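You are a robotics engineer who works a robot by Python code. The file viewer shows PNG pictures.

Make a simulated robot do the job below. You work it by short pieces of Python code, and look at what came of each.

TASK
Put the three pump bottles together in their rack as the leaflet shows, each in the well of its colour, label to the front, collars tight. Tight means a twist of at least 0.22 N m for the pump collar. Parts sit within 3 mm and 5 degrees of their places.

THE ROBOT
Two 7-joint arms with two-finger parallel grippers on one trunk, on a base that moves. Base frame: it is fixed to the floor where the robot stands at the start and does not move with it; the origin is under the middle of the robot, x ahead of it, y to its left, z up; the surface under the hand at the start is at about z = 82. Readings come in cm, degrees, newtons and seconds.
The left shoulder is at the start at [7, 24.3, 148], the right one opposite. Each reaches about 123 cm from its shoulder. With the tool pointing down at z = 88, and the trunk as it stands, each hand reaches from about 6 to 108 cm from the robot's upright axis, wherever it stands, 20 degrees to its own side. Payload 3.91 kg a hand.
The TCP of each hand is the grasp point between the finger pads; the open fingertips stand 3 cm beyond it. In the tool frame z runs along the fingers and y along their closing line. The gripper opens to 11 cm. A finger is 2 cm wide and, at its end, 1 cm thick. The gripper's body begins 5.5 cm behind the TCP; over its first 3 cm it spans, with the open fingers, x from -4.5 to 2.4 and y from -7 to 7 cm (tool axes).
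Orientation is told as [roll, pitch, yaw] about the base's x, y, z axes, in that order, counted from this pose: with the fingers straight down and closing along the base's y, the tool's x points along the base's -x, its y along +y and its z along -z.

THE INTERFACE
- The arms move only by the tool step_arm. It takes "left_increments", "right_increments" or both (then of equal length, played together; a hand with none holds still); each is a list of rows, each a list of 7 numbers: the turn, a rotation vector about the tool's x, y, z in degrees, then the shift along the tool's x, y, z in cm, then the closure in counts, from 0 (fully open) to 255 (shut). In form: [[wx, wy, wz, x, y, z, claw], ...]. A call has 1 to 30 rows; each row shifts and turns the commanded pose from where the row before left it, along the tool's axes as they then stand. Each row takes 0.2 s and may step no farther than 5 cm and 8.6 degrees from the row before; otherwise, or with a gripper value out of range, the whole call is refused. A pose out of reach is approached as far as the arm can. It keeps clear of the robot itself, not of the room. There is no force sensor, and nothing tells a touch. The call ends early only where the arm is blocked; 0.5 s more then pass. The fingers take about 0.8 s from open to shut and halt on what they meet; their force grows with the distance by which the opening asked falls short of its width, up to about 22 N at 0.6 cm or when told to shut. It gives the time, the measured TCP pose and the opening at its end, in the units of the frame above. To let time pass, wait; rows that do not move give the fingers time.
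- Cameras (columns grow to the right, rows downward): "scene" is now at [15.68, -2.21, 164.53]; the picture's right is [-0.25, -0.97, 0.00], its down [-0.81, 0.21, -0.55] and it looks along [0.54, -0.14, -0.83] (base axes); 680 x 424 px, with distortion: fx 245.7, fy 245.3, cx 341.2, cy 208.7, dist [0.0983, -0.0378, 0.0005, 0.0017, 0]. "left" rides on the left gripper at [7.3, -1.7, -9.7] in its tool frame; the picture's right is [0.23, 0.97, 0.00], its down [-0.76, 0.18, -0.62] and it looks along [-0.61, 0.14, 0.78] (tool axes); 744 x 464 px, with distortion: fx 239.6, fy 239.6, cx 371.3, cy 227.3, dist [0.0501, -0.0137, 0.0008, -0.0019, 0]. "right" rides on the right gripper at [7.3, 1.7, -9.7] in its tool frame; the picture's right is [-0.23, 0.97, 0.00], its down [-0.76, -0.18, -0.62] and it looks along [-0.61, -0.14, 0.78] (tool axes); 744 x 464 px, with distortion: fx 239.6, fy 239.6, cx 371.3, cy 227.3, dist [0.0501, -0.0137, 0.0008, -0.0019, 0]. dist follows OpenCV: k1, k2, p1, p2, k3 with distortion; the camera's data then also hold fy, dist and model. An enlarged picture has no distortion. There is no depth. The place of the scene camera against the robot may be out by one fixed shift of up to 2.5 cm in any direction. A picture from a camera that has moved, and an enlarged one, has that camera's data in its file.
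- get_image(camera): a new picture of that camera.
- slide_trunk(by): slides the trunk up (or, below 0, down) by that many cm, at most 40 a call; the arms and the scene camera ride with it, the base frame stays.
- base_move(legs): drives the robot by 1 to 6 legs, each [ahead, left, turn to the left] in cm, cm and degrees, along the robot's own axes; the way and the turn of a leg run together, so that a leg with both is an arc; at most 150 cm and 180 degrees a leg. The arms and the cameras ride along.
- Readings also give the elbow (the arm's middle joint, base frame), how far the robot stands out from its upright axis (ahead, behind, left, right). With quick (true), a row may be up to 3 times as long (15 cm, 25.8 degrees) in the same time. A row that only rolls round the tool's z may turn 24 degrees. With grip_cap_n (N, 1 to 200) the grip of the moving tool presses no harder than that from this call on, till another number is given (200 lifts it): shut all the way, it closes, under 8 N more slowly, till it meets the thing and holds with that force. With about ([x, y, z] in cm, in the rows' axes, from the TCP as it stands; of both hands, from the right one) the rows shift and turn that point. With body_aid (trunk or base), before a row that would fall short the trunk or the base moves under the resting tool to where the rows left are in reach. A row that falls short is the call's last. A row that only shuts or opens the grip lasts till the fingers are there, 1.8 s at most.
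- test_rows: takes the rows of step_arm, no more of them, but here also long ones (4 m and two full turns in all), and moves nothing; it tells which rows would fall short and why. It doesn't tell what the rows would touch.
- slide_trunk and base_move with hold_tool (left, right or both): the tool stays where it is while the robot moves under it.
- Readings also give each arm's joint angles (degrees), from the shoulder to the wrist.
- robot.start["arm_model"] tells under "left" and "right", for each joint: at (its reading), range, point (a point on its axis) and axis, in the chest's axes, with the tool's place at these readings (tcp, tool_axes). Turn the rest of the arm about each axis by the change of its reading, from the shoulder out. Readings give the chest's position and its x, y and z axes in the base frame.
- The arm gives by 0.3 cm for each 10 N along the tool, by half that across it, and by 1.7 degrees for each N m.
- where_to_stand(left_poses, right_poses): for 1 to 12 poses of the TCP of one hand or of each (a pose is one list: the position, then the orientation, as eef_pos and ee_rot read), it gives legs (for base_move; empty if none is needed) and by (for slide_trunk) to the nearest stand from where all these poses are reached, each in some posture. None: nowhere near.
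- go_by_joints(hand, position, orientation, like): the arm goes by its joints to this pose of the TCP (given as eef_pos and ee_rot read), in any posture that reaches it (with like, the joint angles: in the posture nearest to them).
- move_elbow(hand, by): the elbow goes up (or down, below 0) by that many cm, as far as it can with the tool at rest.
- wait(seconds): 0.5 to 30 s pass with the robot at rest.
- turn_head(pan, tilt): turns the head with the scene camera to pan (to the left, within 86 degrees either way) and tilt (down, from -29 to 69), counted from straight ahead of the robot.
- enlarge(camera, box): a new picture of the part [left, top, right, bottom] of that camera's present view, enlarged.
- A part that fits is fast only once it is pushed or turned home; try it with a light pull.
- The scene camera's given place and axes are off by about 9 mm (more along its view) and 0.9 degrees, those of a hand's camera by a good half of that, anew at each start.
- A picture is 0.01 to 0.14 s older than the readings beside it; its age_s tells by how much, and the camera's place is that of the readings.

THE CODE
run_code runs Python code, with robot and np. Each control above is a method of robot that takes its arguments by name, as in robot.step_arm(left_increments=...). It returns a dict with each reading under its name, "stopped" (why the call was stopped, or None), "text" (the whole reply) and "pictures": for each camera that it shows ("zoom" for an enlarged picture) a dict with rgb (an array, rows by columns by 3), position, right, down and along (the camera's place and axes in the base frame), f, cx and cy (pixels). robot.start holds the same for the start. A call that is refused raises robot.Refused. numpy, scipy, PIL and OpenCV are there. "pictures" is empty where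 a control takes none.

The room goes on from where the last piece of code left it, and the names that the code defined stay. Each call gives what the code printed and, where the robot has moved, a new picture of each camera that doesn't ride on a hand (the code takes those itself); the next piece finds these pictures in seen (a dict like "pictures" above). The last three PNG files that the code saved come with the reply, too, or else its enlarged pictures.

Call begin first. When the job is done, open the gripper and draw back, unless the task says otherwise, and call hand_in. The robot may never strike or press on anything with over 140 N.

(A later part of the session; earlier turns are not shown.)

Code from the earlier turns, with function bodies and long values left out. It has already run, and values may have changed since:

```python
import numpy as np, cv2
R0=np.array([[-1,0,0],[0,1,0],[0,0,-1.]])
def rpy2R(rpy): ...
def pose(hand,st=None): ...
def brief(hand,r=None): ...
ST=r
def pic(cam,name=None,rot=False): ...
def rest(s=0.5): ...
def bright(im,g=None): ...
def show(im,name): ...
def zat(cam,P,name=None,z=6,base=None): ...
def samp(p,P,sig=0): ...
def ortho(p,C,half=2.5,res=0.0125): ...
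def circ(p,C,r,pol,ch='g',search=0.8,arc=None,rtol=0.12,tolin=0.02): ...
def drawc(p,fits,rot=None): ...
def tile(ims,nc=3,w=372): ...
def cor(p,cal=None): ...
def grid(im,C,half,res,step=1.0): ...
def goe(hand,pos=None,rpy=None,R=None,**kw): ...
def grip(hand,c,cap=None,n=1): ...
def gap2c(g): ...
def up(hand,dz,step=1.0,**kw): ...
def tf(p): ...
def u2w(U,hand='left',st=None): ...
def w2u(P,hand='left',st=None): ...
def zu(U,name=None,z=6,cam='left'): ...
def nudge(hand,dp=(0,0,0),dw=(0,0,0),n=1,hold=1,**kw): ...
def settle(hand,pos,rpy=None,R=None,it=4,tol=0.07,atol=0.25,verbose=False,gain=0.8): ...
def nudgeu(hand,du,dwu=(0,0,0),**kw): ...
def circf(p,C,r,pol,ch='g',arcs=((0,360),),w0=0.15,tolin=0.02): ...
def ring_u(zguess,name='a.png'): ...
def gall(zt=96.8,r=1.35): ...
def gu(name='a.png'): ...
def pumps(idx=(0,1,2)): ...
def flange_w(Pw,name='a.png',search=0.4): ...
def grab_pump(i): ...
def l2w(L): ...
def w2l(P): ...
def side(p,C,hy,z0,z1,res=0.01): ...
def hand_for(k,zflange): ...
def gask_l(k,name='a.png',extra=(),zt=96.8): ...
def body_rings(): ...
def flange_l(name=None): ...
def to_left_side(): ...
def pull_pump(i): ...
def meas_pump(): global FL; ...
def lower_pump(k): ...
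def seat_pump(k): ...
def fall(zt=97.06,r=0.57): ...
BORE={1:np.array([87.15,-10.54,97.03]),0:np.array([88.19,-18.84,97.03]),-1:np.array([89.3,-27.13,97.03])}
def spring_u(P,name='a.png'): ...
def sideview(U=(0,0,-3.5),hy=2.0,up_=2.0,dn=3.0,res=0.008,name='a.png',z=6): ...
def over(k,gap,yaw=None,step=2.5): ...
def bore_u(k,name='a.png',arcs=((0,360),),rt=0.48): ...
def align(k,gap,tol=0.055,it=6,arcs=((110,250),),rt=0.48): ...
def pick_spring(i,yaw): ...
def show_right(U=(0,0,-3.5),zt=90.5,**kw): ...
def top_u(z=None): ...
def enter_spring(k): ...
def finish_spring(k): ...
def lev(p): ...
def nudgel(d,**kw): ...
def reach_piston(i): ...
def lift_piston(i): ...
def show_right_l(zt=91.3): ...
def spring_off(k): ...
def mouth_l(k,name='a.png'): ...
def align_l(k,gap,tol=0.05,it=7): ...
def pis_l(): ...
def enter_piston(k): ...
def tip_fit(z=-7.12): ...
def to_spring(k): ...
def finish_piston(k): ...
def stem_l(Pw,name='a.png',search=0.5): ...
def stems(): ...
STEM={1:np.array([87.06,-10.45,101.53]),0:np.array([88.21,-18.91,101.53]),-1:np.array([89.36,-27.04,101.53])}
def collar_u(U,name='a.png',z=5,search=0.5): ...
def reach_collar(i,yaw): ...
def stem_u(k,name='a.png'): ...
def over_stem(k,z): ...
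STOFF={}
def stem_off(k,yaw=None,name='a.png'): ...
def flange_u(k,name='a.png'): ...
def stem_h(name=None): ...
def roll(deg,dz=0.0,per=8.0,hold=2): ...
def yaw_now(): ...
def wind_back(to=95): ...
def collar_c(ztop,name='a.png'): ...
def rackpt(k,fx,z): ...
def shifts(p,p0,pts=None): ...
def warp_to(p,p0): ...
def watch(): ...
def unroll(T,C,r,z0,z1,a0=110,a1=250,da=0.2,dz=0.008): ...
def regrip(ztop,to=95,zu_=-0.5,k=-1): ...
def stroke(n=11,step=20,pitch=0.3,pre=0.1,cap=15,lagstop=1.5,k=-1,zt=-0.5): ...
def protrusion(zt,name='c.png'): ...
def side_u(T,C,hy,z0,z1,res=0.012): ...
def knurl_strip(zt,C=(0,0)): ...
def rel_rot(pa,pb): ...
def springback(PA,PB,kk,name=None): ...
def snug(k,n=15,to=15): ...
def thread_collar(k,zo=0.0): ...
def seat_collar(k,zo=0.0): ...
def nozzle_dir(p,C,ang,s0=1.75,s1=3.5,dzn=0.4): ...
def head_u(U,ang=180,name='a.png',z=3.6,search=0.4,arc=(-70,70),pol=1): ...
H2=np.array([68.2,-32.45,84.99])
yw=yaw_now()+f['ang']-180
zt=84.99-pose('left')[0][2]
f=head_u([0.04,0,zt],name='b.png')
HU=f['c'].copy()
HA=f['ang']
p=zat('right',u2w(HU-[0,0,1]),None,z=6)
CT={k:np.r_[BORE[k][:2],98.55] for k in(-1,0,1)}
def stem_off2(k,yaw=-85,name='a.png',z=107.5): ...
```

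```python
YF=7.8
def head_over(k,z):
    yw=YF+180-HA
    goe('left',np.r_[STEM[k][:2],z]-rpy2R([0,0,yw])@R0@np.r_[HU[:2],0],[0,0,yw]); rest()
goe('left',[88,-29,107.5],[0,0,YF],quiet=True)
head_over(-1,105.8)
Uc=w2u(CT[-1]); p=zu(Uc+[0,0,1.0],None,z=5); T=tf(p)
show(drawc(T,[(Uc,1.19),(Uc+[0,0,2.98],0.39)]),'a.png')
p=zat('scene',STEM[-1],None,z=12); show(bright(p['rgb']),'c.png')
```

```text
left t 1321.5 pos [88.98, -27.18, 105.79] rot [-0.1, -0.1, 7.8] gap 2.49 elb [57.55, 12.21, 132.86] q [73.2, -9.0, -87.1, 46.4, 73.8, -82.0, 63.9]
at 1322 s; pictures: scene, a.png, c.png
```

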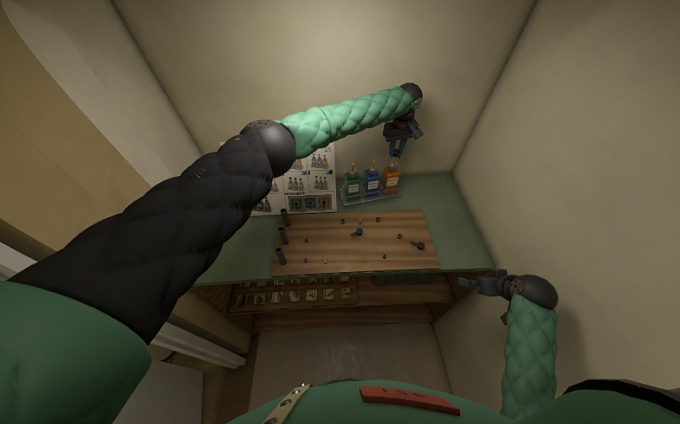

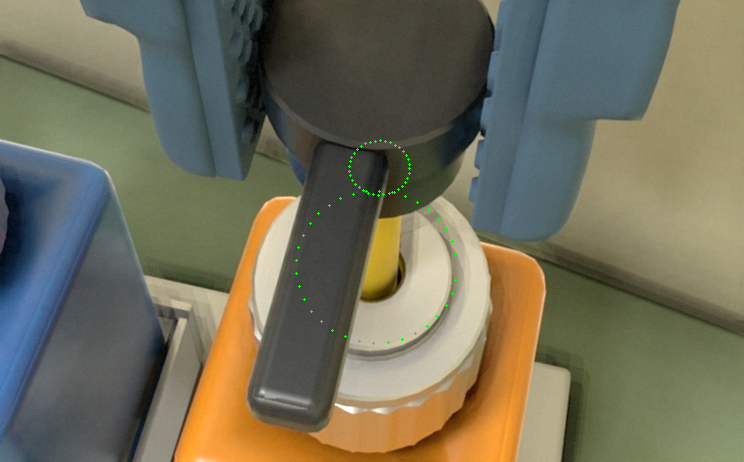

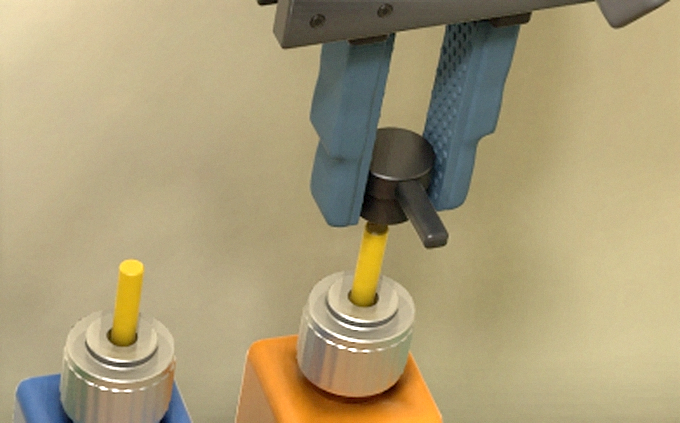

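```python
def boss_u(k,name='a.png'):
    Uc=w2u(CT[k]); p=zu(Uc+[0,0,0.8],None,z=6); T=tf(p); best=None
    for dx in(-0.12,0,0.12):
        for dy in(-0.12,0,0.12):
            f=circf(T,Uc+[dx,dy,0],1.19,-1,'g',arcs=((185,310),),w0=0.1)
            if best is None or f['inl']>best['inl']: best=f
    f=best; Ru=R0@pose('left')[1].T
    e=f['c'][:2]+(Ru@np.r_[STOFF[k],3.0])[:2]-HU[:2]
    if name: show(drawc(T,[(f['c'],1.19)]),name)
    print('boss',f['c'],'%.2f'%f['inl'],'pred',Uc[:2],'ERR',e,'z %.2f'%pose('left')[0][2],ST['left_ee_rot']); return e,f
def align_head(k,gapz=0.35):
    zt=101.53+2.1-HU[2]+gapz
    for i in range(8):
        e,f=boss_u(k); assert f['inl']>0.5
        dz=zt-pose('left')[0][2]
        if np.abs(e).max()<0.05 and abs(dz)<0.15: return True
        nudgeu('left',[e[0]*.7*(abs(e[0])>0.03),e[1]*.7*(abs(e[1])>0.03),dz*0.8*(abs(dz)>0.08)]); rest()
    print('not aligned'); return False
f=head_u(HU,name='b.png',arc=(-50,50))
align_head(-1)
p=zat('scene',STEM[-1],None,z=12); show(bright(p['rgb']),'c.png')
```

```text
head [ 0.07 -0.   -1.18] r 1.271 1.00 nozzle 180.0 [[7.99, -0.0, -0.41], [5.43, -0.0, 0.38]] pred [ 0.06 -0.01 -1.18]
boss [ 0.11  0.02 -7.25] 1.00 pred [ 0.24 -0.04] ERR [0.09 0.03] z 105.80 [-0.1, -0.1, 7.8]
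boss [ 0.03 -0.04 -6.84] 1.00 pred [ 0.11 -0.25] ERR [ 0.   -0.03] z 105.39 [-0.1, -0.1, 7.8]
boss [-0.    0.05 -6.56] 1.00 pred [-0.03  0.13] ERR [-0.03  0.07] z 105.11 [-0.1, -0.1, 7.8]
boss [-0.01  0.04 -6.57] 1.00 pred [-0.03  0.12] ERR [-0.03  0.05] z 105.12 [-0.1, -0.1, 7.8]
boss [ 0.03 -0.04 -6.6 ] 1.00 pred [-0.1 -0. ] ERR [ 0.   -0.03] z 105.15 [-0.1, -0.1, 7.8]
at 1326 s; pictures: scene, b.png, a.png, c.png
```

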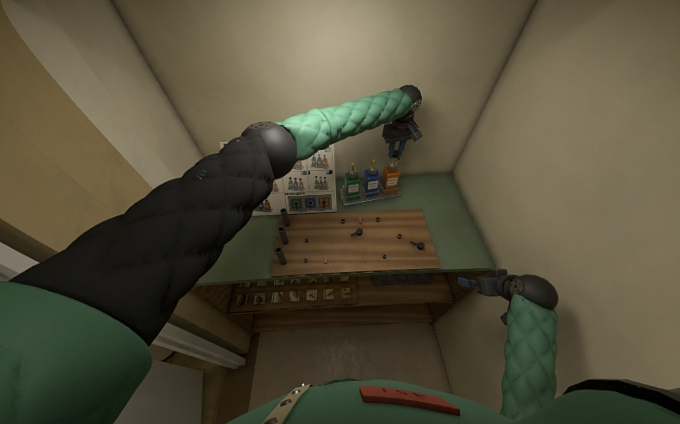

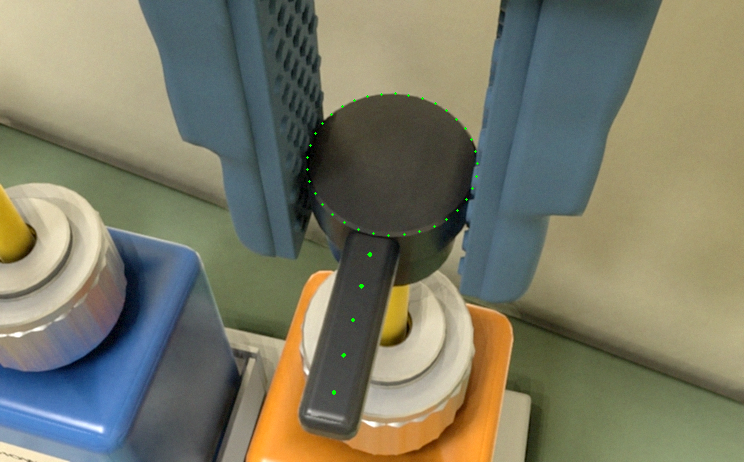

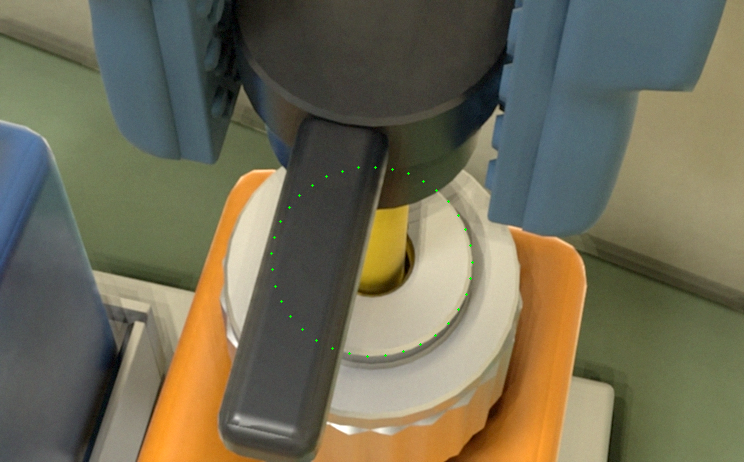

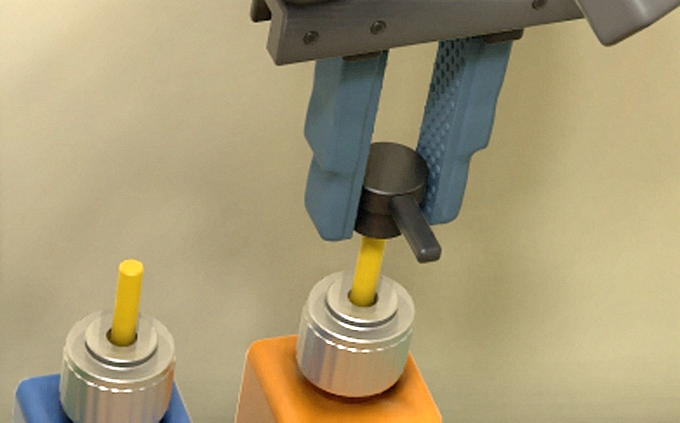

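```python
def press(n,step=0.3,lim=0.3,z0=None,k=-1):
    ims=[]; z0=pose('left')[0][2] if z0 is None else z0; zc=z0
    for i in range(n):
        nudge('left',[0,0,-step],hold=2); zc-=step; p,_=pose('left')
        q=zu([-0.6,0,-2.6],None,z=4.5); T=tf(q); f=circ(T,HU,1.28,0 if False else 1,'g',search=0.35,arc=(-45,45),rtol=0.015)
        print('  cmd %.2f'%zc,p,ST['left_ee_rot'],'lag %.2f'%(p[2]-zc),'gap',ST['left_finger_gap'],'head',f['c'][:2],'%.2f'%f['inl'])
        ims.append(bright(q['rgb'][::-1,::-1])[:,140:604])
        if p[2]-zc>lim: break
    show(tile(ims,3,372),'b.png'); return zc
ZC=press(9)
p=zat('scene',STEM[-1],None,z=12); show(bright(p['rgb']),'c.png')
```

```text
cmd 104.85 [ 89.13 -27.16 104.99] [-0.1, -0.1, 7.8] lag 0.14 gap 2.49 head [ 0.08 -0.  ] 1.00
  cmd 104.55 [ 89.05 -27.06 104.61] [-0.1, -0.1, 7.8] lag 0.06 gap 2.49 head [ 0.08 -0.  ] 1.00
  cmd 104.25 [ 89.05 -27.1  104.36] [-0.1, -0.2, 7.8] lag 0.11 gap 2.49 head [ 0.08 -0.  ] 1.00
  cmd 103.95 [ 89.16 -27.08 104.16] [-0.2, -0.2, 7.7] lag 0.21 gap 2.49 head [ 0.08 -0.  ] 1.00
  cmd 103.65 [ 89.24 -27.14 104.14] [-0.2, -0.2, 7.7] lag 0.49 gap 2.49 head [ 0.08 -0.  ] 1.00
at 1330 s; pictures: scene, b.png, c.png
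```

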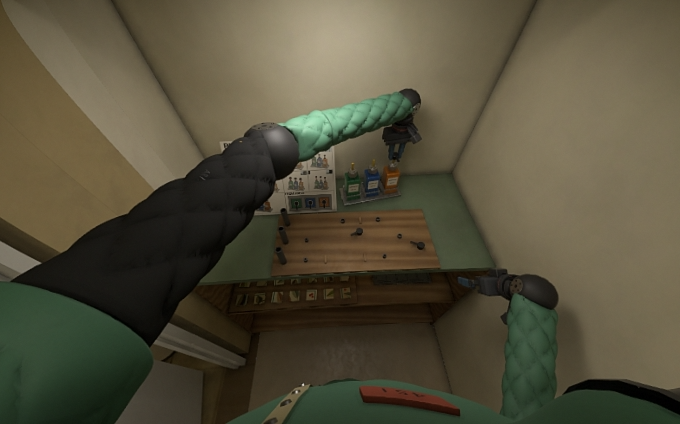

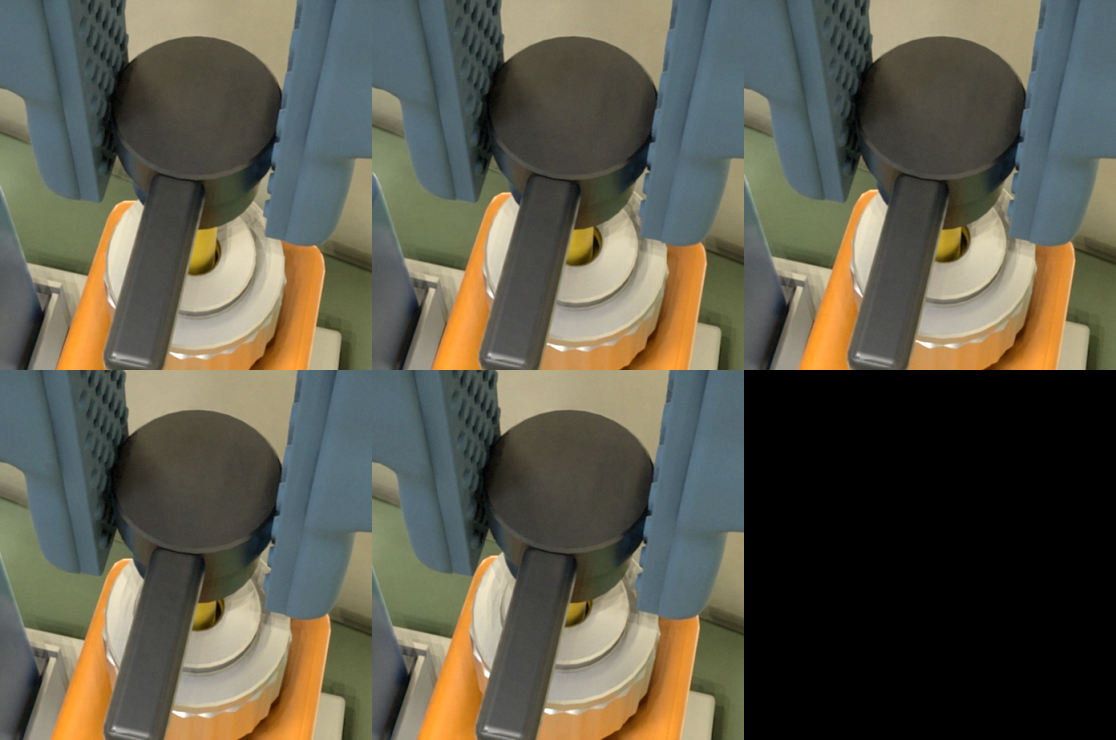

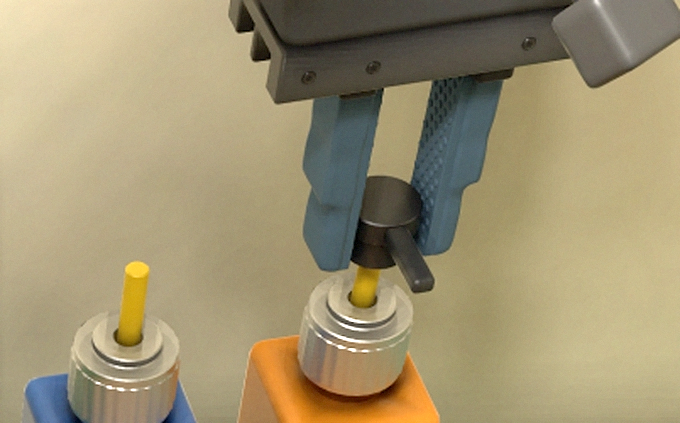

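```python
nudge('left',[0,0,0.3],hold=2); ZC+=0.3; rest(); brief('left')
p=robot.enlarge(camera='scene',box=[238,188,290,220])['pictures']['zoom']; show(cv2.resize(bright(p['rgb']),None,fx=1.6,fy=1.6,interpolation=cv2.INTER_CUBIC),'a.png')
p=robot.enlarge(camera='scene',box=[300,166,346,195])['pictures']['zoom']; show(cv2.resize(bright(p['rgb']),None,fx=1.6,fy=1.6,interpolation=cv2.INTER_CUBIC),'b.png')
```

```text
left t 1331.1 pos [89.14, -27.11, 104.03] rot [-0.2, -0.2, 7.7] gap 2.49 elb [57.18, 11.64, 132.37] q [72.7, -9.5, -88.4, 45.0, 74.4, -80.5, 63.2]
at 1331 s; pictures: scene, a.png, b.png
```

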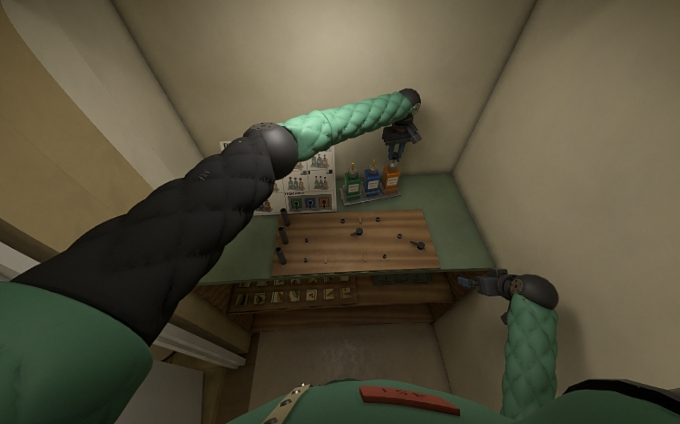

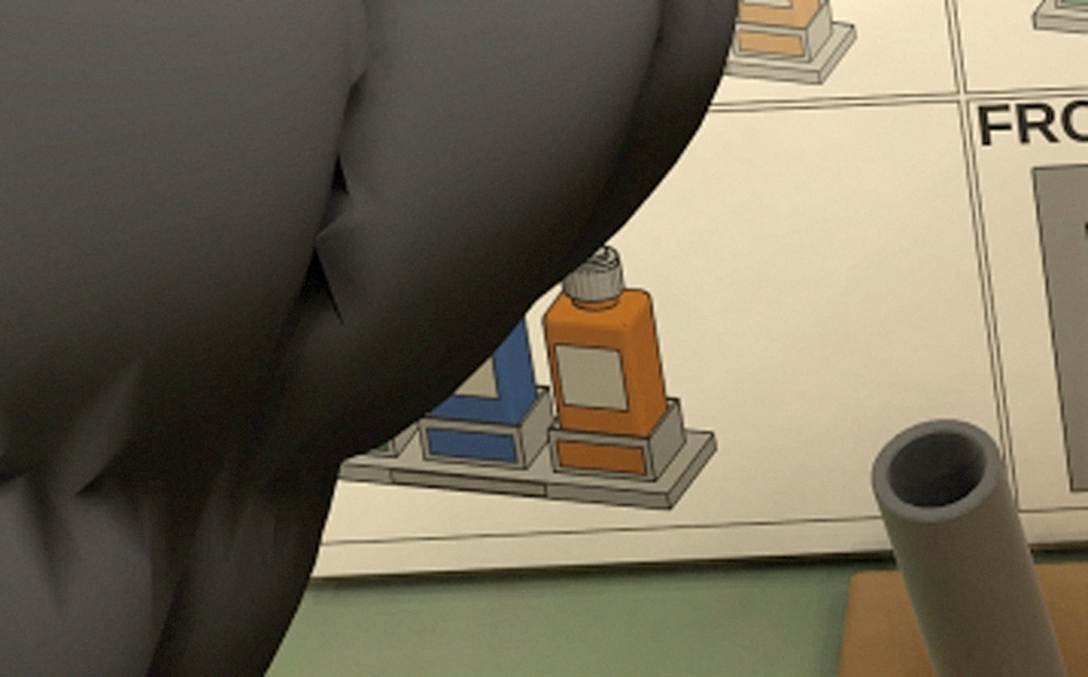

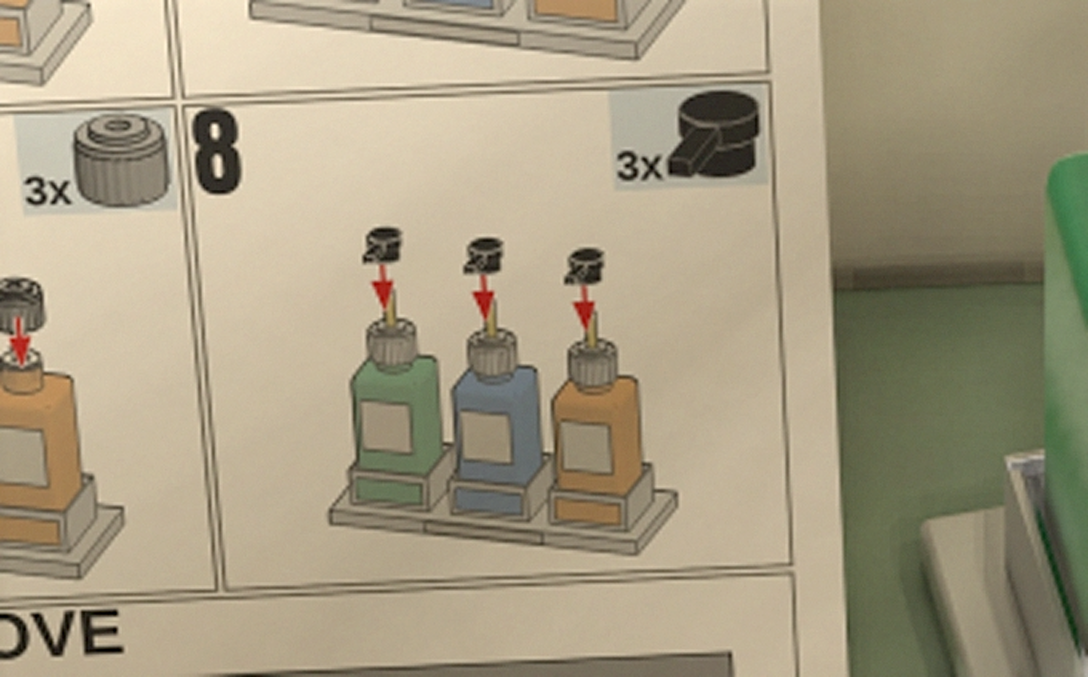

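```python
def hview(k):
    p=zat('scene',CT[k]+[0,0,2.0],None,z=12); return p
def match(p,p0,uv,h,s=40):
    g=cv2.cvtColor(bright(p['rgb']),cv2.COLOR_RGB2GRAY).astype(np.float32); g0=cv2.cvtColor(bright(p0['rgb']),cv2.COLOR_RGB2GRAY).astype(np.float32); u,v=uv
    m=cv2.matchTemplate(g[v-h-s:v+h+s,u-h-s:u+h+s],g0[v-h:v+h,u-h:u+h],cv2.TM_CCOEFF_NORMED); j,i=np.unravel_index(m.argmax(),m.shape)
    sub=lambda a,b,c:0.5*(a-c)/(a-2*b+c)
    di=sub(*m[j,i-1:i+2]) if 0<i<m.shape[1]-1 else 0; dj=sub(*m[j-1:j+2,i]) if 0<j<m.shape[0]-1 else 0
    return np.array([i+di-s,j+dj-s]),m.max()
grip('left',255,cap=200); rest()
V0=hview(-1); im=bright(V0['rgb']).copy(); show(im,'c.png'); print(V0['f'])
```

```text
2904.2
at 1332 s; pictures: scene, c.png
```

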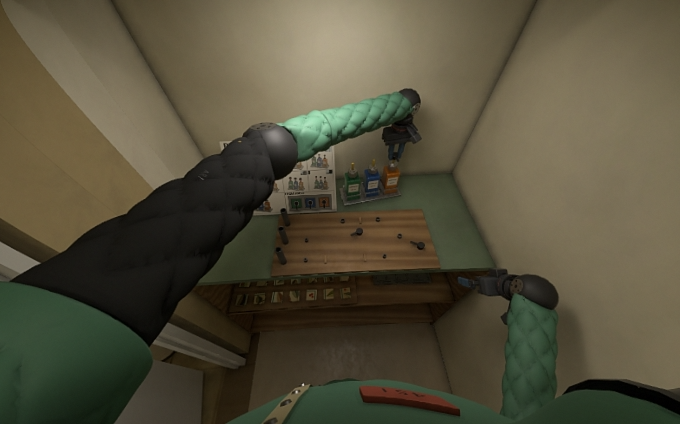

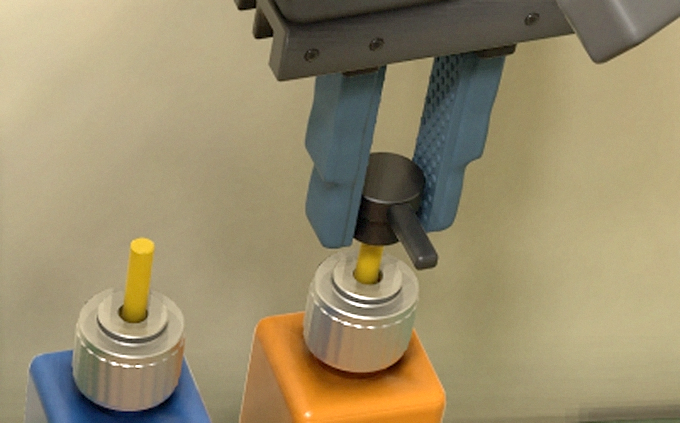

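```python
HT=[(392,190),(360,335)]
def head_dz(k=-1):
    p=hview(k); a,qa=match(p,V0,HT[0],24); b,qb=match(p,V0,HT[1],34); d=a-b
    return -d[1]/22.0,d,min(qa,qb),p
def press2(n,step=0.15,lim=0.85,k=-1):
    global ZC
    for i in range(n):
        nudge('left',[0,0,-step],hold=3); ZC-=step; p,_=pose('left')
        q=zu([-0.6,0,-2.6],None,z=4.5); T=tf(q); f=circ(T,HU,1.28,1,'g',search=0.35,arc=(-45,45),rtol=0.015); dz,d,ql,v=head_dz(k)
        print('  cmd %.2f'%ZC,p,ST['left_ee_rot'],'lag %.2f'%(p[2]-ZC),'gap',ST['left_finger_gap'],'head in hand',f['c'][:2],'dz %.2f'%dz,d,'%.2f'%ql)
        if p[2]-ZC>lim or abs(f['c'][0]-HU[0])>0.1: break
    show(bright(q['rgb'][::-1,::-1]),'b.png'); show(bright(v['rgb']),'c.png')
press2(6)
```

```text
cmd 103.80 [ 89.02 -27.07 104.01] [0.0, -0.2, 8.3] lag 0.21 gap 2.45 head in hand [ 0.08 -0.  ] dz -0.04 [1.43 0.77] 0.94
  cmd 103.65 [ 89.05 -27.15 103.85] [0.0, -0.2, 8.3] lag 0.20 gap 2.45 head in hand [ 0.08 -0.  ] dz -0.00 [2.17 0.01] 0.97
  cmd 103.50 [ 89.04 -27.12 103.83] [-0.1, -0.2, 8.3] lag 0.33 gap 2.45 head in hand [ 0.08 -0.  ] dz -0.04 [1.8  0.92] 0.95
  cmd 103.35 [ 89.17 -27.21 103.72] [-0.1, -0.2, 8.3] lag 0.37 gap 2.45 head in hand [ 0.08 -0.  ] dz -0.33 [0.77 7.33] 0.94
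  cmd 103.20 [ 89.07 -27.21 103.57] [-0.1, -0.2, 8.3] lag 0.37 gap 2.45 head in hand [ 0.08 -0.  ] dz -0.49 [-0.04 10.84] 0.95
  cmd 103.05 [ 89.07 -27.19 103.54] [-0.1, -0.2, 8.3] lag 0.49 gap 2.45 head in hand [ 0.08 -0.  ] dz -0.53 [-0.49 11.68] 0.96
at 1338 s; pictures: scene, b.png, c.png
```

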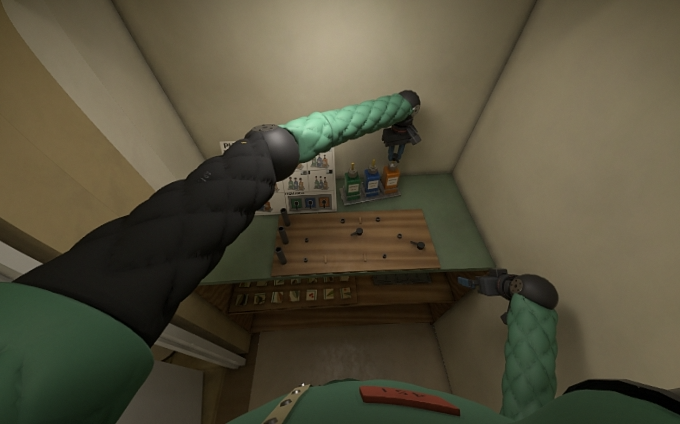

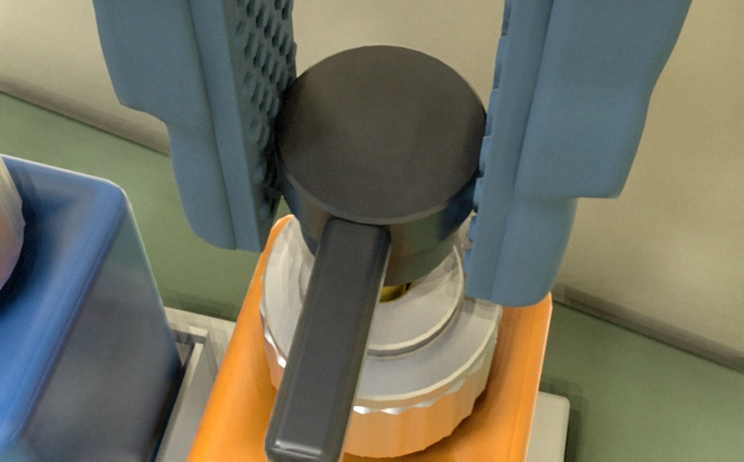

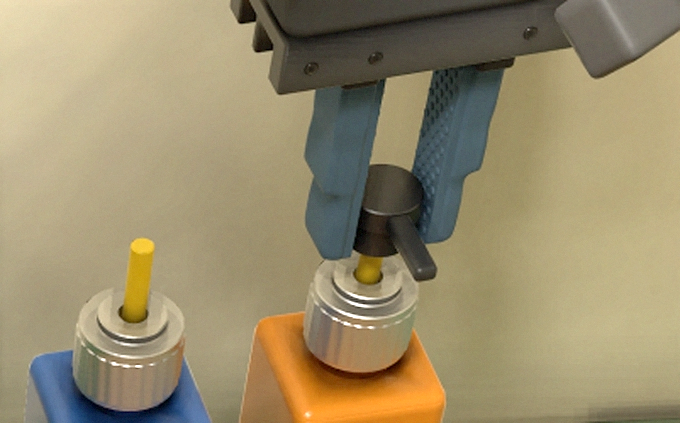

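```python
press2(5,lim=0.8)
```

```text
cmd 102.90 [ 89.17 -27.21 103.46] [-0.1, -0.2, 8.3] lag 0.56 gap 2.45 head in hand [ 0.08 -0.  ] dz -0.54 [-0.32 11.95] 0.96
  cmd 102.75 [ 89.2  -27.2  103.44] [-0.1, -0.3, 8.3] lag 0.69 gap 2.45 head in hand [ 0.08 -0.  ] dz -0.55 [-0.97 12.09] 0.95
  cmd 102.60 [ 89.26 -27.27 103.5 ] [-0.1, -0.3, 8.3] lag 0.90 gap 2.45 head in hand [ 0.08 -0.  ] dz -0.52 [ 0.75 11.54] 0.96
at 1340 s; pictures: scene, b.png, c.png
```

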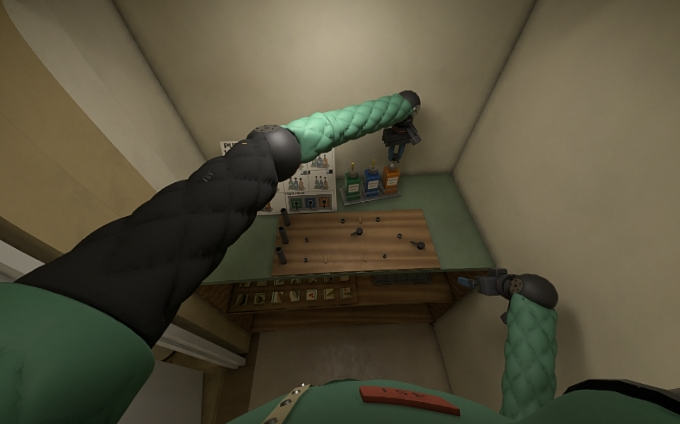

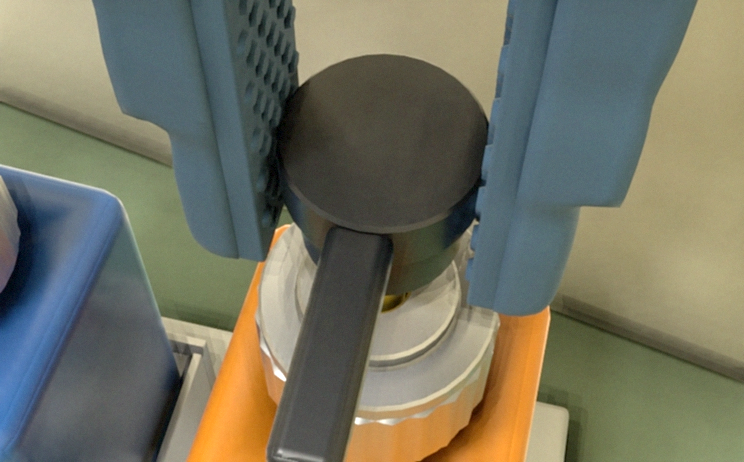

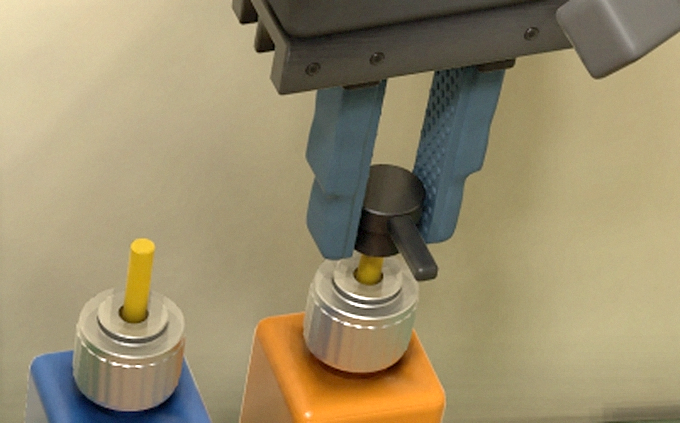

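```python
def pull_log(steps,k=-1):
    global ZC
    for s in steps:
        nudge('left',[0,0,s],hold=3); ZC+=s; p,_=pose('left'); v=hview(k)
        a,qa=match(v,V0,HT[0],24); b,qb=match(v,V0,HT[1],34); c,qc=match(v,V0,HT[2],30)
        print('  cmd %.2f'%ZC,p,'head-collar %.2f'%(-(a-b)[1]/22),'collar-neighbour %.2f'%(-(b-c)[1]/22),'%.2f %.2f %.2f'%(qa,qb,qc))
    return v
HT.append((130,340))
v=pull_log([0.45,0.4,0.2,0.2]); show(bright(v['rgb']),'c.png')
```

```text
cmd 103.05 [ 89.16 -27.19 103.49] head-collar -0.55 collar-neighbour -0.00 0.97 0.99 0.99
  cmd 103.45 [ 89.19 -27.19 103.67] head-collar -0.45 collar-neighbour -0.00 0.96 0.97 0.99
  cmd 103.65 [ 89.18 -27.18 103.58] head-collar -0.36 collar-neighbour -0.00 0.95 0.98 0.99
  cmd 103.85 [ 89.15 -27.04 103.85] head-collar -0.34 collar-neighbour 0.14 0.93 0.96 1.00
at 1344 s; pictures: scene, c.png
```

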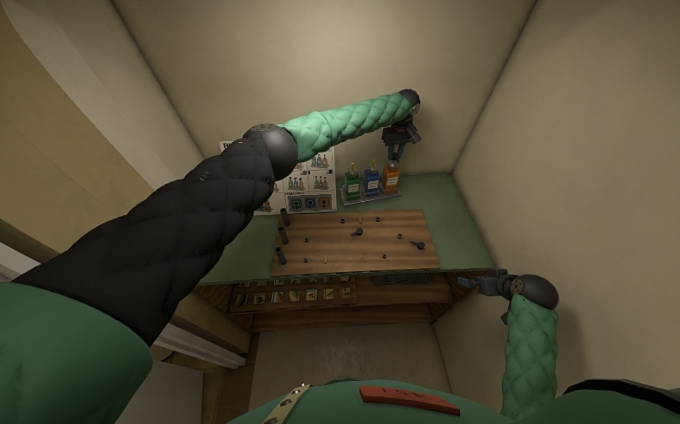

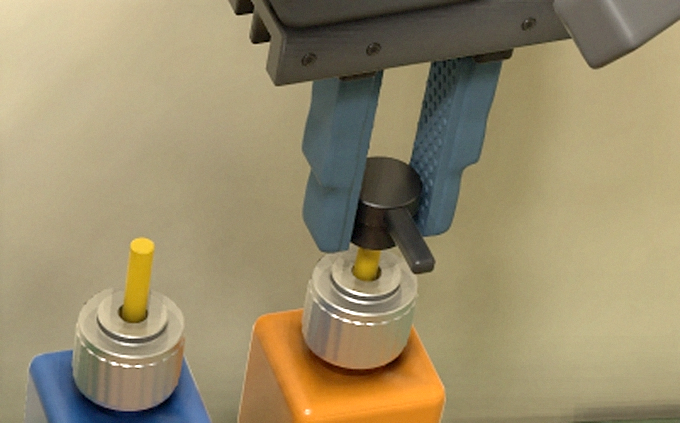

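```python
v=pull_log([0.2,-0.4,-0.4,-0.35,0.5])
f=head_u(HU,name=None,arc=(-50,50)); print('nozzle world',yaw_now()+f['ang'])
grip('left',gap2c(4.2),cap=15); rest(); brief('left')
v=hview(-1); a,qa=match(v,V0,(415,245),20); b,qb=match(v,V0,HT[1],34); print('released: nozzle-collar',-(a-b)[1]/22,a-b,qa)
up('left',5); rest()
show(bright(hview(-1)['rgb']),'c.png')
goe('left',[76,-25,108.5],[0,0,-30],quiet=True)
H3=np.array([58.6,-33.0,84.99])
goe('left',[60,-32,93],[0,0,-115],quiet=True); rest(); brief('left')
p=pic('left'); C=np.array([60,-32,85.0]); im=ortho(p,C,half=6,res=0.02); show(grid(im,C,6,0.02,1),'a.png')
p=robot.enlarge(camera='scene',box=[238,186,290,218])['pictures']['zoom']; show(cv2.resize(bright(p['rgb']),None,fx=1.6,fy=1.6,interpolation=cv2.INTER_CUBIC),'b.png')
```

```text
cmd 104.05 [ 89.09 -27.12 104.15] head-collar -0.33 collar-neighbour 0.40 0.96 0.94 1.00
  cmd 103.65 [ 89.11 -27.02 103.6 ] head-collar -0.30 collar-neighbour -0.05 0.94 0.94 0.99
  cmd 103.25 [ 88.89 -27.08 103.48] head-collar -0.51 collar-neighbour -0.04 0.96 0.94 0.99
  cmd 102.90 [ 88.88 -27.06 103.45] head-collar -0.56 collar-neighbour -0.04 0.95 0.94 0.98
  cmd 103.40 [ 88.89 -27.06 103.49] head-collar -0.51 collar-neighbour -0.01 0.94 0.93 0.98
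head [ 0.07 -0.   -1.18] r 1.272 1.00 nozzle 180.0 [[5.8, -0.0, -0.4], [5.09, -0.0, 0.37]] pred [ 0.06 -0.01 -1.18]
nozzle world 188.29999999999995
left t 1349.5 pos [88.87, -27.06, 103.49] rot [0.0, -0.2, 8.1] gap 4.17 elb [57.26, 11.45, 131.87] q [72.1, -9.6, -87.7, 44.7, 73.5, -80.8, 63.5] 
released: nozzle-collar -0.4534255950288339 [-1.84  9.98] 0.8986926
left t 1351.0 pos [89.08, -27.09, 108.36] rot [-0.1, -0.2, 8.1] gap 4.17 elb [58.23, 12.89, 134.26] q [74.9, -8.1, -87.0, 48.6, 75.1, -83.5, 65.4] 
left t 1357.1 pos [59.74, -32.07, 92.85] rot [-0.1, -0.1, -115.1] gap 4.17 elb [56.43, 15.63, 127.84] q [69.1, -5.2, -106.3, 80.1, 70.8, -73.0, -23.8]
at 1357 s; pictures: scene, c.png, a.png, b.png
```

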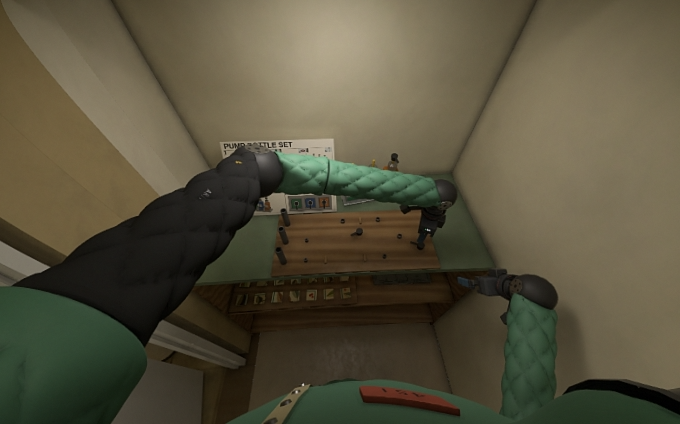

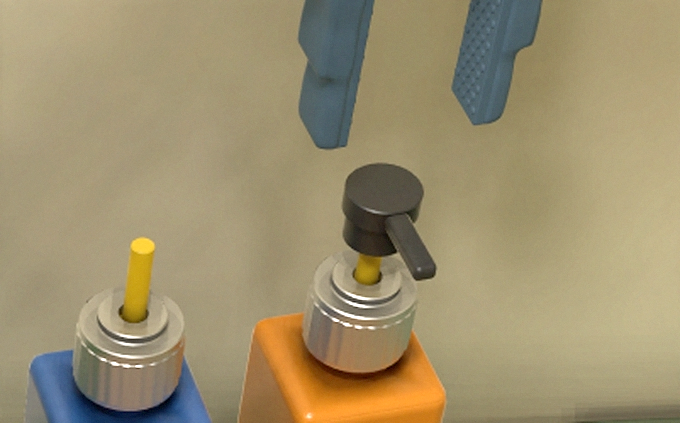

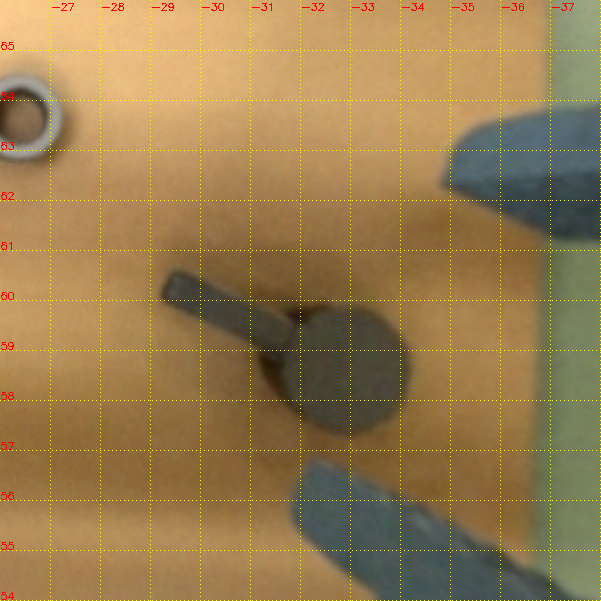

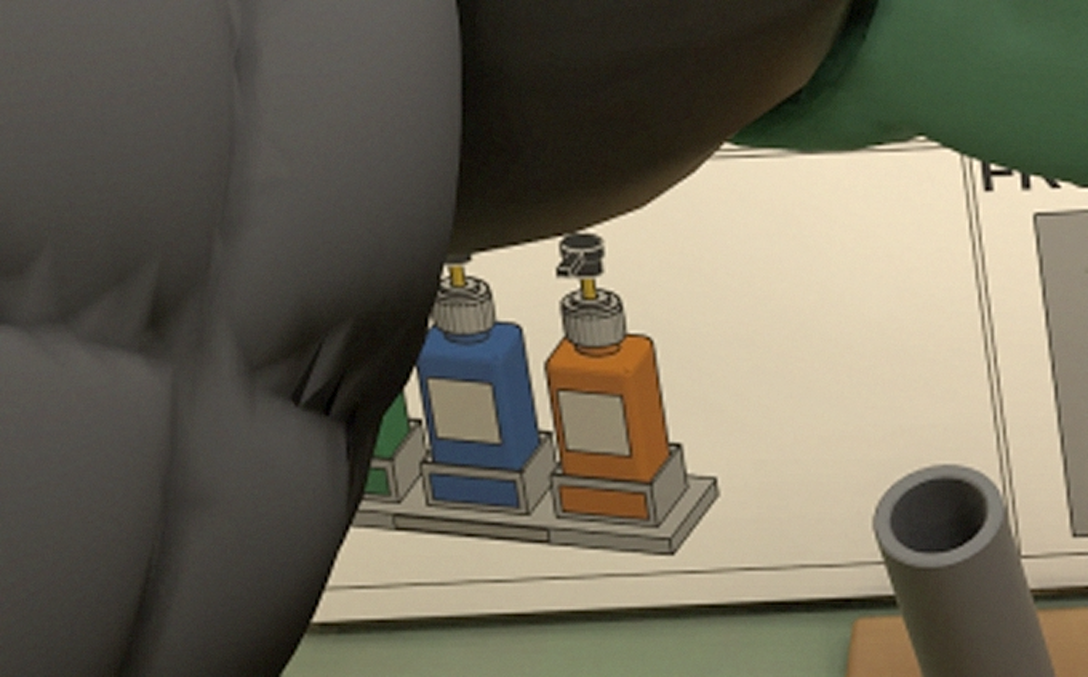

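```python
def take_head(H,yw):
    global HU,HA
    goe('left',[H[0],H[1],91.8],[0,0,yw],quiet=True); rest()
    f=head_u(w2u(H),name='a.png'); assert f['inl']>0.8; H[:2]=u2w(f['c'])[:2]; yw=yaw_now()+f['ang']-180; print(H,yw)
    goe('left',[H[0],H[1],86.35],[0,0,yw],step=1); print(settle('left',[H[0],H[1],86.35],[0,0,yw],it=3,tol=0.12,atol=0.2))
    for j in range(4):
        f=head_u(w2u(H),name='b.png'); e=f['c']; assert f['inl']>0.7
        if np.abs(e[:2]).max()<0.07: break
        nudgeu('left',[0.7*e[0],0.7*e[1],0]); rest()
    z1=pose('left')[0][2]; e=f['c']
    grip('left',255,cap=15); rest(); brief('left')
    zt=84.99-0.5*(z1+pose('left')[0][2])
    up('left',5); rest()
    f=head_u([e[0],0,zt],name='c.png'); HU=f['c'].copy(); HA=f['ang']
H3=np.array([58.6,-32.9,84.99]); take_head(H3,-116)
```

```text
head [ 0.16  0.01 -6.83] r 1.299 1.00 nozzle 180.0 [[2.91, -0.0, -0.39], [2.96, -0.0, 0.38]] pred [ 0.13 -0.31 -6.83]
[ 58.87 -33.06  84.99] -116.00000000000006
left t 1360.2 pos [58.61, -32.98, 86.3] rot [-0.4, 0.0, -115.9] gap 4.17 elb [54.42, 13.57, 124.42] q [65.0, -7.6, -108.9, 74.4, 68.8, -69.8, -26.0] 
(array([-0.11,  0.07, -0.05]), array([-0.18,  0.09, -0.  ]))
head [ 0.25 -0.23 -1.41] r 1.321 0.30 nozzle 180.0 [[3.02, -0.0, -0.4], [3.1, -0.0, 0.37]] pred [-0.01 -0.13 -1.41]
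Traceback (most recent call last):
  File "code186", line 15, in <module>
    H3=np.array([58.6,-32.9,84.99]); take_head(H3,-116)
                                     ~~~~~~~~~^^^^^^^^^
  File "code186", line 7, in take_head
    f=head_u(w2u(H),name='b.png'); e=f['c']; assert f['inl']>0.7
                                                    ^^^^^^^^^^^^
AssertionError
at 1363 s; pictures: scene, a.png, b.png
```

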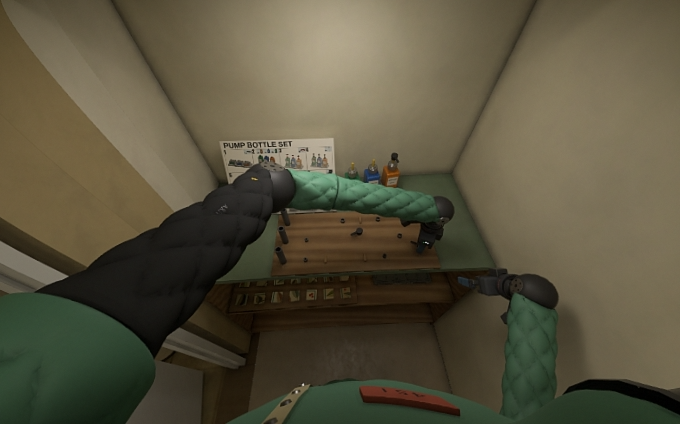

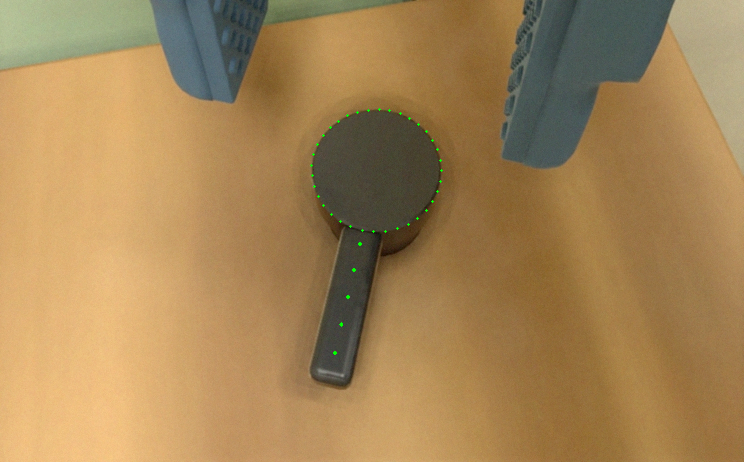

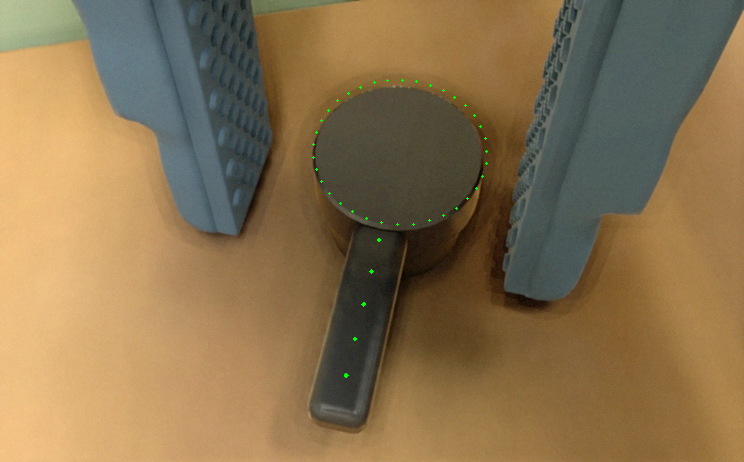

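```python
def disc_fit(T,U,r=1.29,arc=(-70,70),s=0.35):
    """strongest dark-inside circle by direct search"""
    Tr=dict(T); Tr['rgb']=np.repeat(cv2.GaussianBlur(bright(T['rgb'])[:,:,0],(0,0),0.8)[:,:,None],3,2)
    th=np.radians(np.arange(arc[0],arc[1],3)); D=np.c_[np.cos(th),np.sin(th),0*th]; c=np.array(U,float)
    for st,w in((0.03,s),(0.006,0.04)):
        g=np.arange(-w,w+1e-6,st); X,Y=np.meshgrid(g,g,indexing='ij'); Cc=c+np.c_[X.ravel(),Y.ravel(),0*X.ravel()]
        o=samp(Tr,Cc[:,None]+(r+0.03)*D)[...,0].astype(float); i=samp(Tr,Cc[:,None]+(r-0.03)*D)[...,0].astype(float)
        sc=np.log((o+8)/(i+8)); j=sc.mean(1).argmax(); c=Cc[j]
    return dict(c=c,r=r,inl=float((sc[j]>0.4*np.median(sc[j])).mean()),sc=sc[j].mean())
def head_u(U,ang=180,name='a.png',z=3.6,search=0.35,arc=(-70,70),pol=1):
    U=np.array(U,float); p=zu(U+[-1.1,0,-0.3],None,z=z); T=tf(p)
    f=disc_fit(T,U,arc=arc,s=search)
    a,r=nozzle_dir(T,f['c'],ang); d=np.array([np.cos(np.radians(a)),np.sin(np.radians(a)),0])
    im=drawc(T,[(f['c'],f['r'])]+[(f['c']+s*d-[0,0,0.2],0.01) for s in np.arange(1.5,4,0.5)])
    if name: show(im,name)
    print('head',f['c'],'sc %.2f %.2f'%(f['sc'],f['inl']),'nozzle %.1f'%a,r.tolist(),'pred',U); f['ang']=a; f['T']=T; return f
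def close_on_head(H):
    global HU,HA
    for j in range(5):
        f=head_u(w2u(H),name='b.png'); e=f['c']; assert f['inl']>0.7
        if np.abs(e[:2]).max()<0.07: break
        nudgeu('left',[0.7*e[0],0.7*e[1],0]); rest()
    z1=pose('left')[0][2]; e=f['c']
    grip('left',255,cap=15); rest(); brief('left')
    zt=84.99-0.5*(z1+pose('left')[0][2])
    up('left',5); rest()
    f=head_u([e[0],0,zt],name='c.png',arc=(-55,55)); HU=f['c'].copy(); HA=f['ang']
close_on_head(H3)
```

```text
head [ 0.13 -0.21 -1.41] sc 0.22 0.85 nozzle 180.0 [[3.15, -0.0, -0.37], [3.16, -0.0, 0.4]] pred [-0.01 -0.13 -1.41]
head [-0.02  0.02 -1.26] sc 0.20 0.81 nozzle 180.0 [[3.47, -0.0, -0.38], [3.26, -0.0, 0.38]] pred [ 0.03  0.29 -1.26]
left t 1365.9 pos [58.7, -33.03, 86.38] rot [-0.1, -0.1, -116.0] gap 2.49 elb [54.59, 13.86, 124.31] q [65.0, -7.5, -108.8, 74.5, 68.6, -69.7, -26.0] 
left t 1367.5 pos [58.72, -33.13, 91.46] rot [-0.1, 0.0, -116.1] gap 2.49 elb [55.96, 14.68, 127.41] q [68.2, -6.6, -107.1, 78.9, 70.3, -72.4, -24.2] 
head [-0.06 -0.01 -1.33] sc 0.45 1.00 nozzle 180.5 [[4.87, -0.0, -0.41], [4.06, -0.0, 0.37]] pred [-0.02  0.   -1.33]
at 1368 s; pictures: scene, b.png, c.png
```

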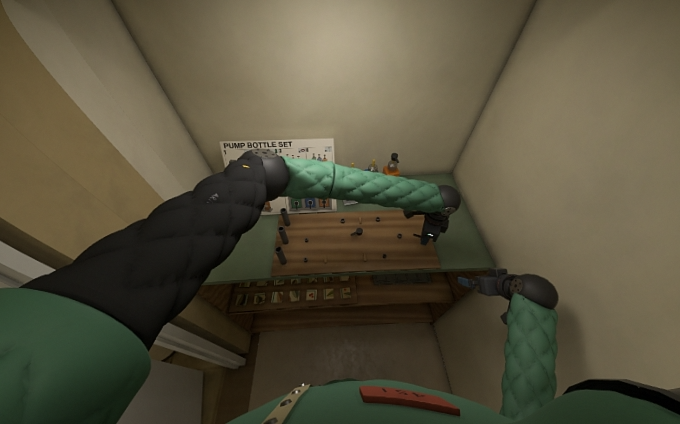

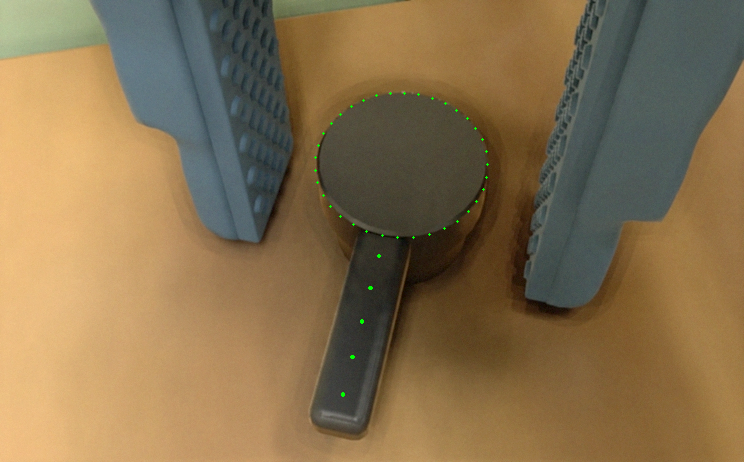

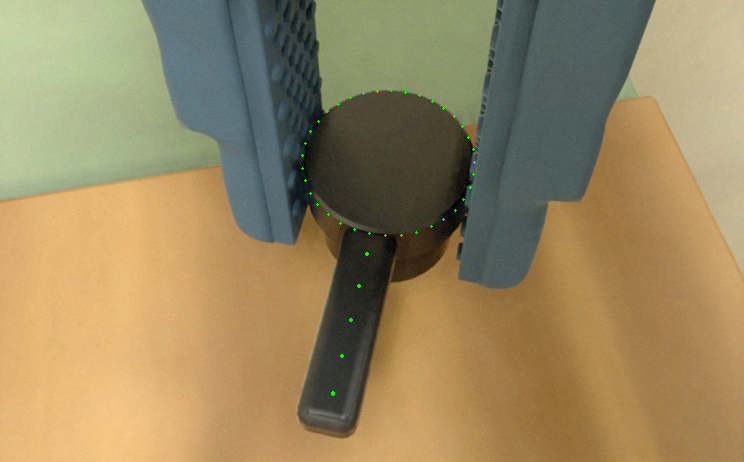

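```python
HU[0]+=0.012
goe('left',[66,-30,103],[0,0,-100],quiet=True)
goe('left',[80,-26,108.3],[0,0,-85],quiet=True)
stem_off2(0,z=108.2,name='b.png')
goe('left',[87.5,-20,108],[0,0,YF],quiet=True)
head_over(0,106.0)
align_head(0)
p=hview(0); show(bright(p['rgb']),'c.png')
```

```text
0 boss [ 88.19 -18.87  98.55] r 1.164 0.87 stem [ 88.16 -18.91 101.53] 0.97 off [-0.03 -0.04] cam [-0.4   0.92 19.01]
left t 1377.6 pos [88.01, -18.81, 105.89] rot [0.0, -0.4, 7.0] gap 2.49 elb [59.34, 22.2, 133.92] q [75.2, 1.7, -91.4, 60.6, 77.2, -80.8, 67.2] 
boss [ 0.01 -0.06 -7.33] 0.95 pred [ 0.14 -0.12] ERR [ 0.05 -0.09] z 105.88 [0.0, -0.4, 7.0]
boss [ 0.    0.04 -6.97] 1.00 pred [0.1  0.04] ERR [0.04 0.01] z 105.52 [0.0, -0.4, 7.0]
boss [-0.07  0.06 -6.69] 1.00 pred [0.09 0.11] ERR [-0.03  0.04] z 105.24 [0.0, -0.4, 7.0]
at 1380 s; pictures: scene, b.png, a.png, c.png
```

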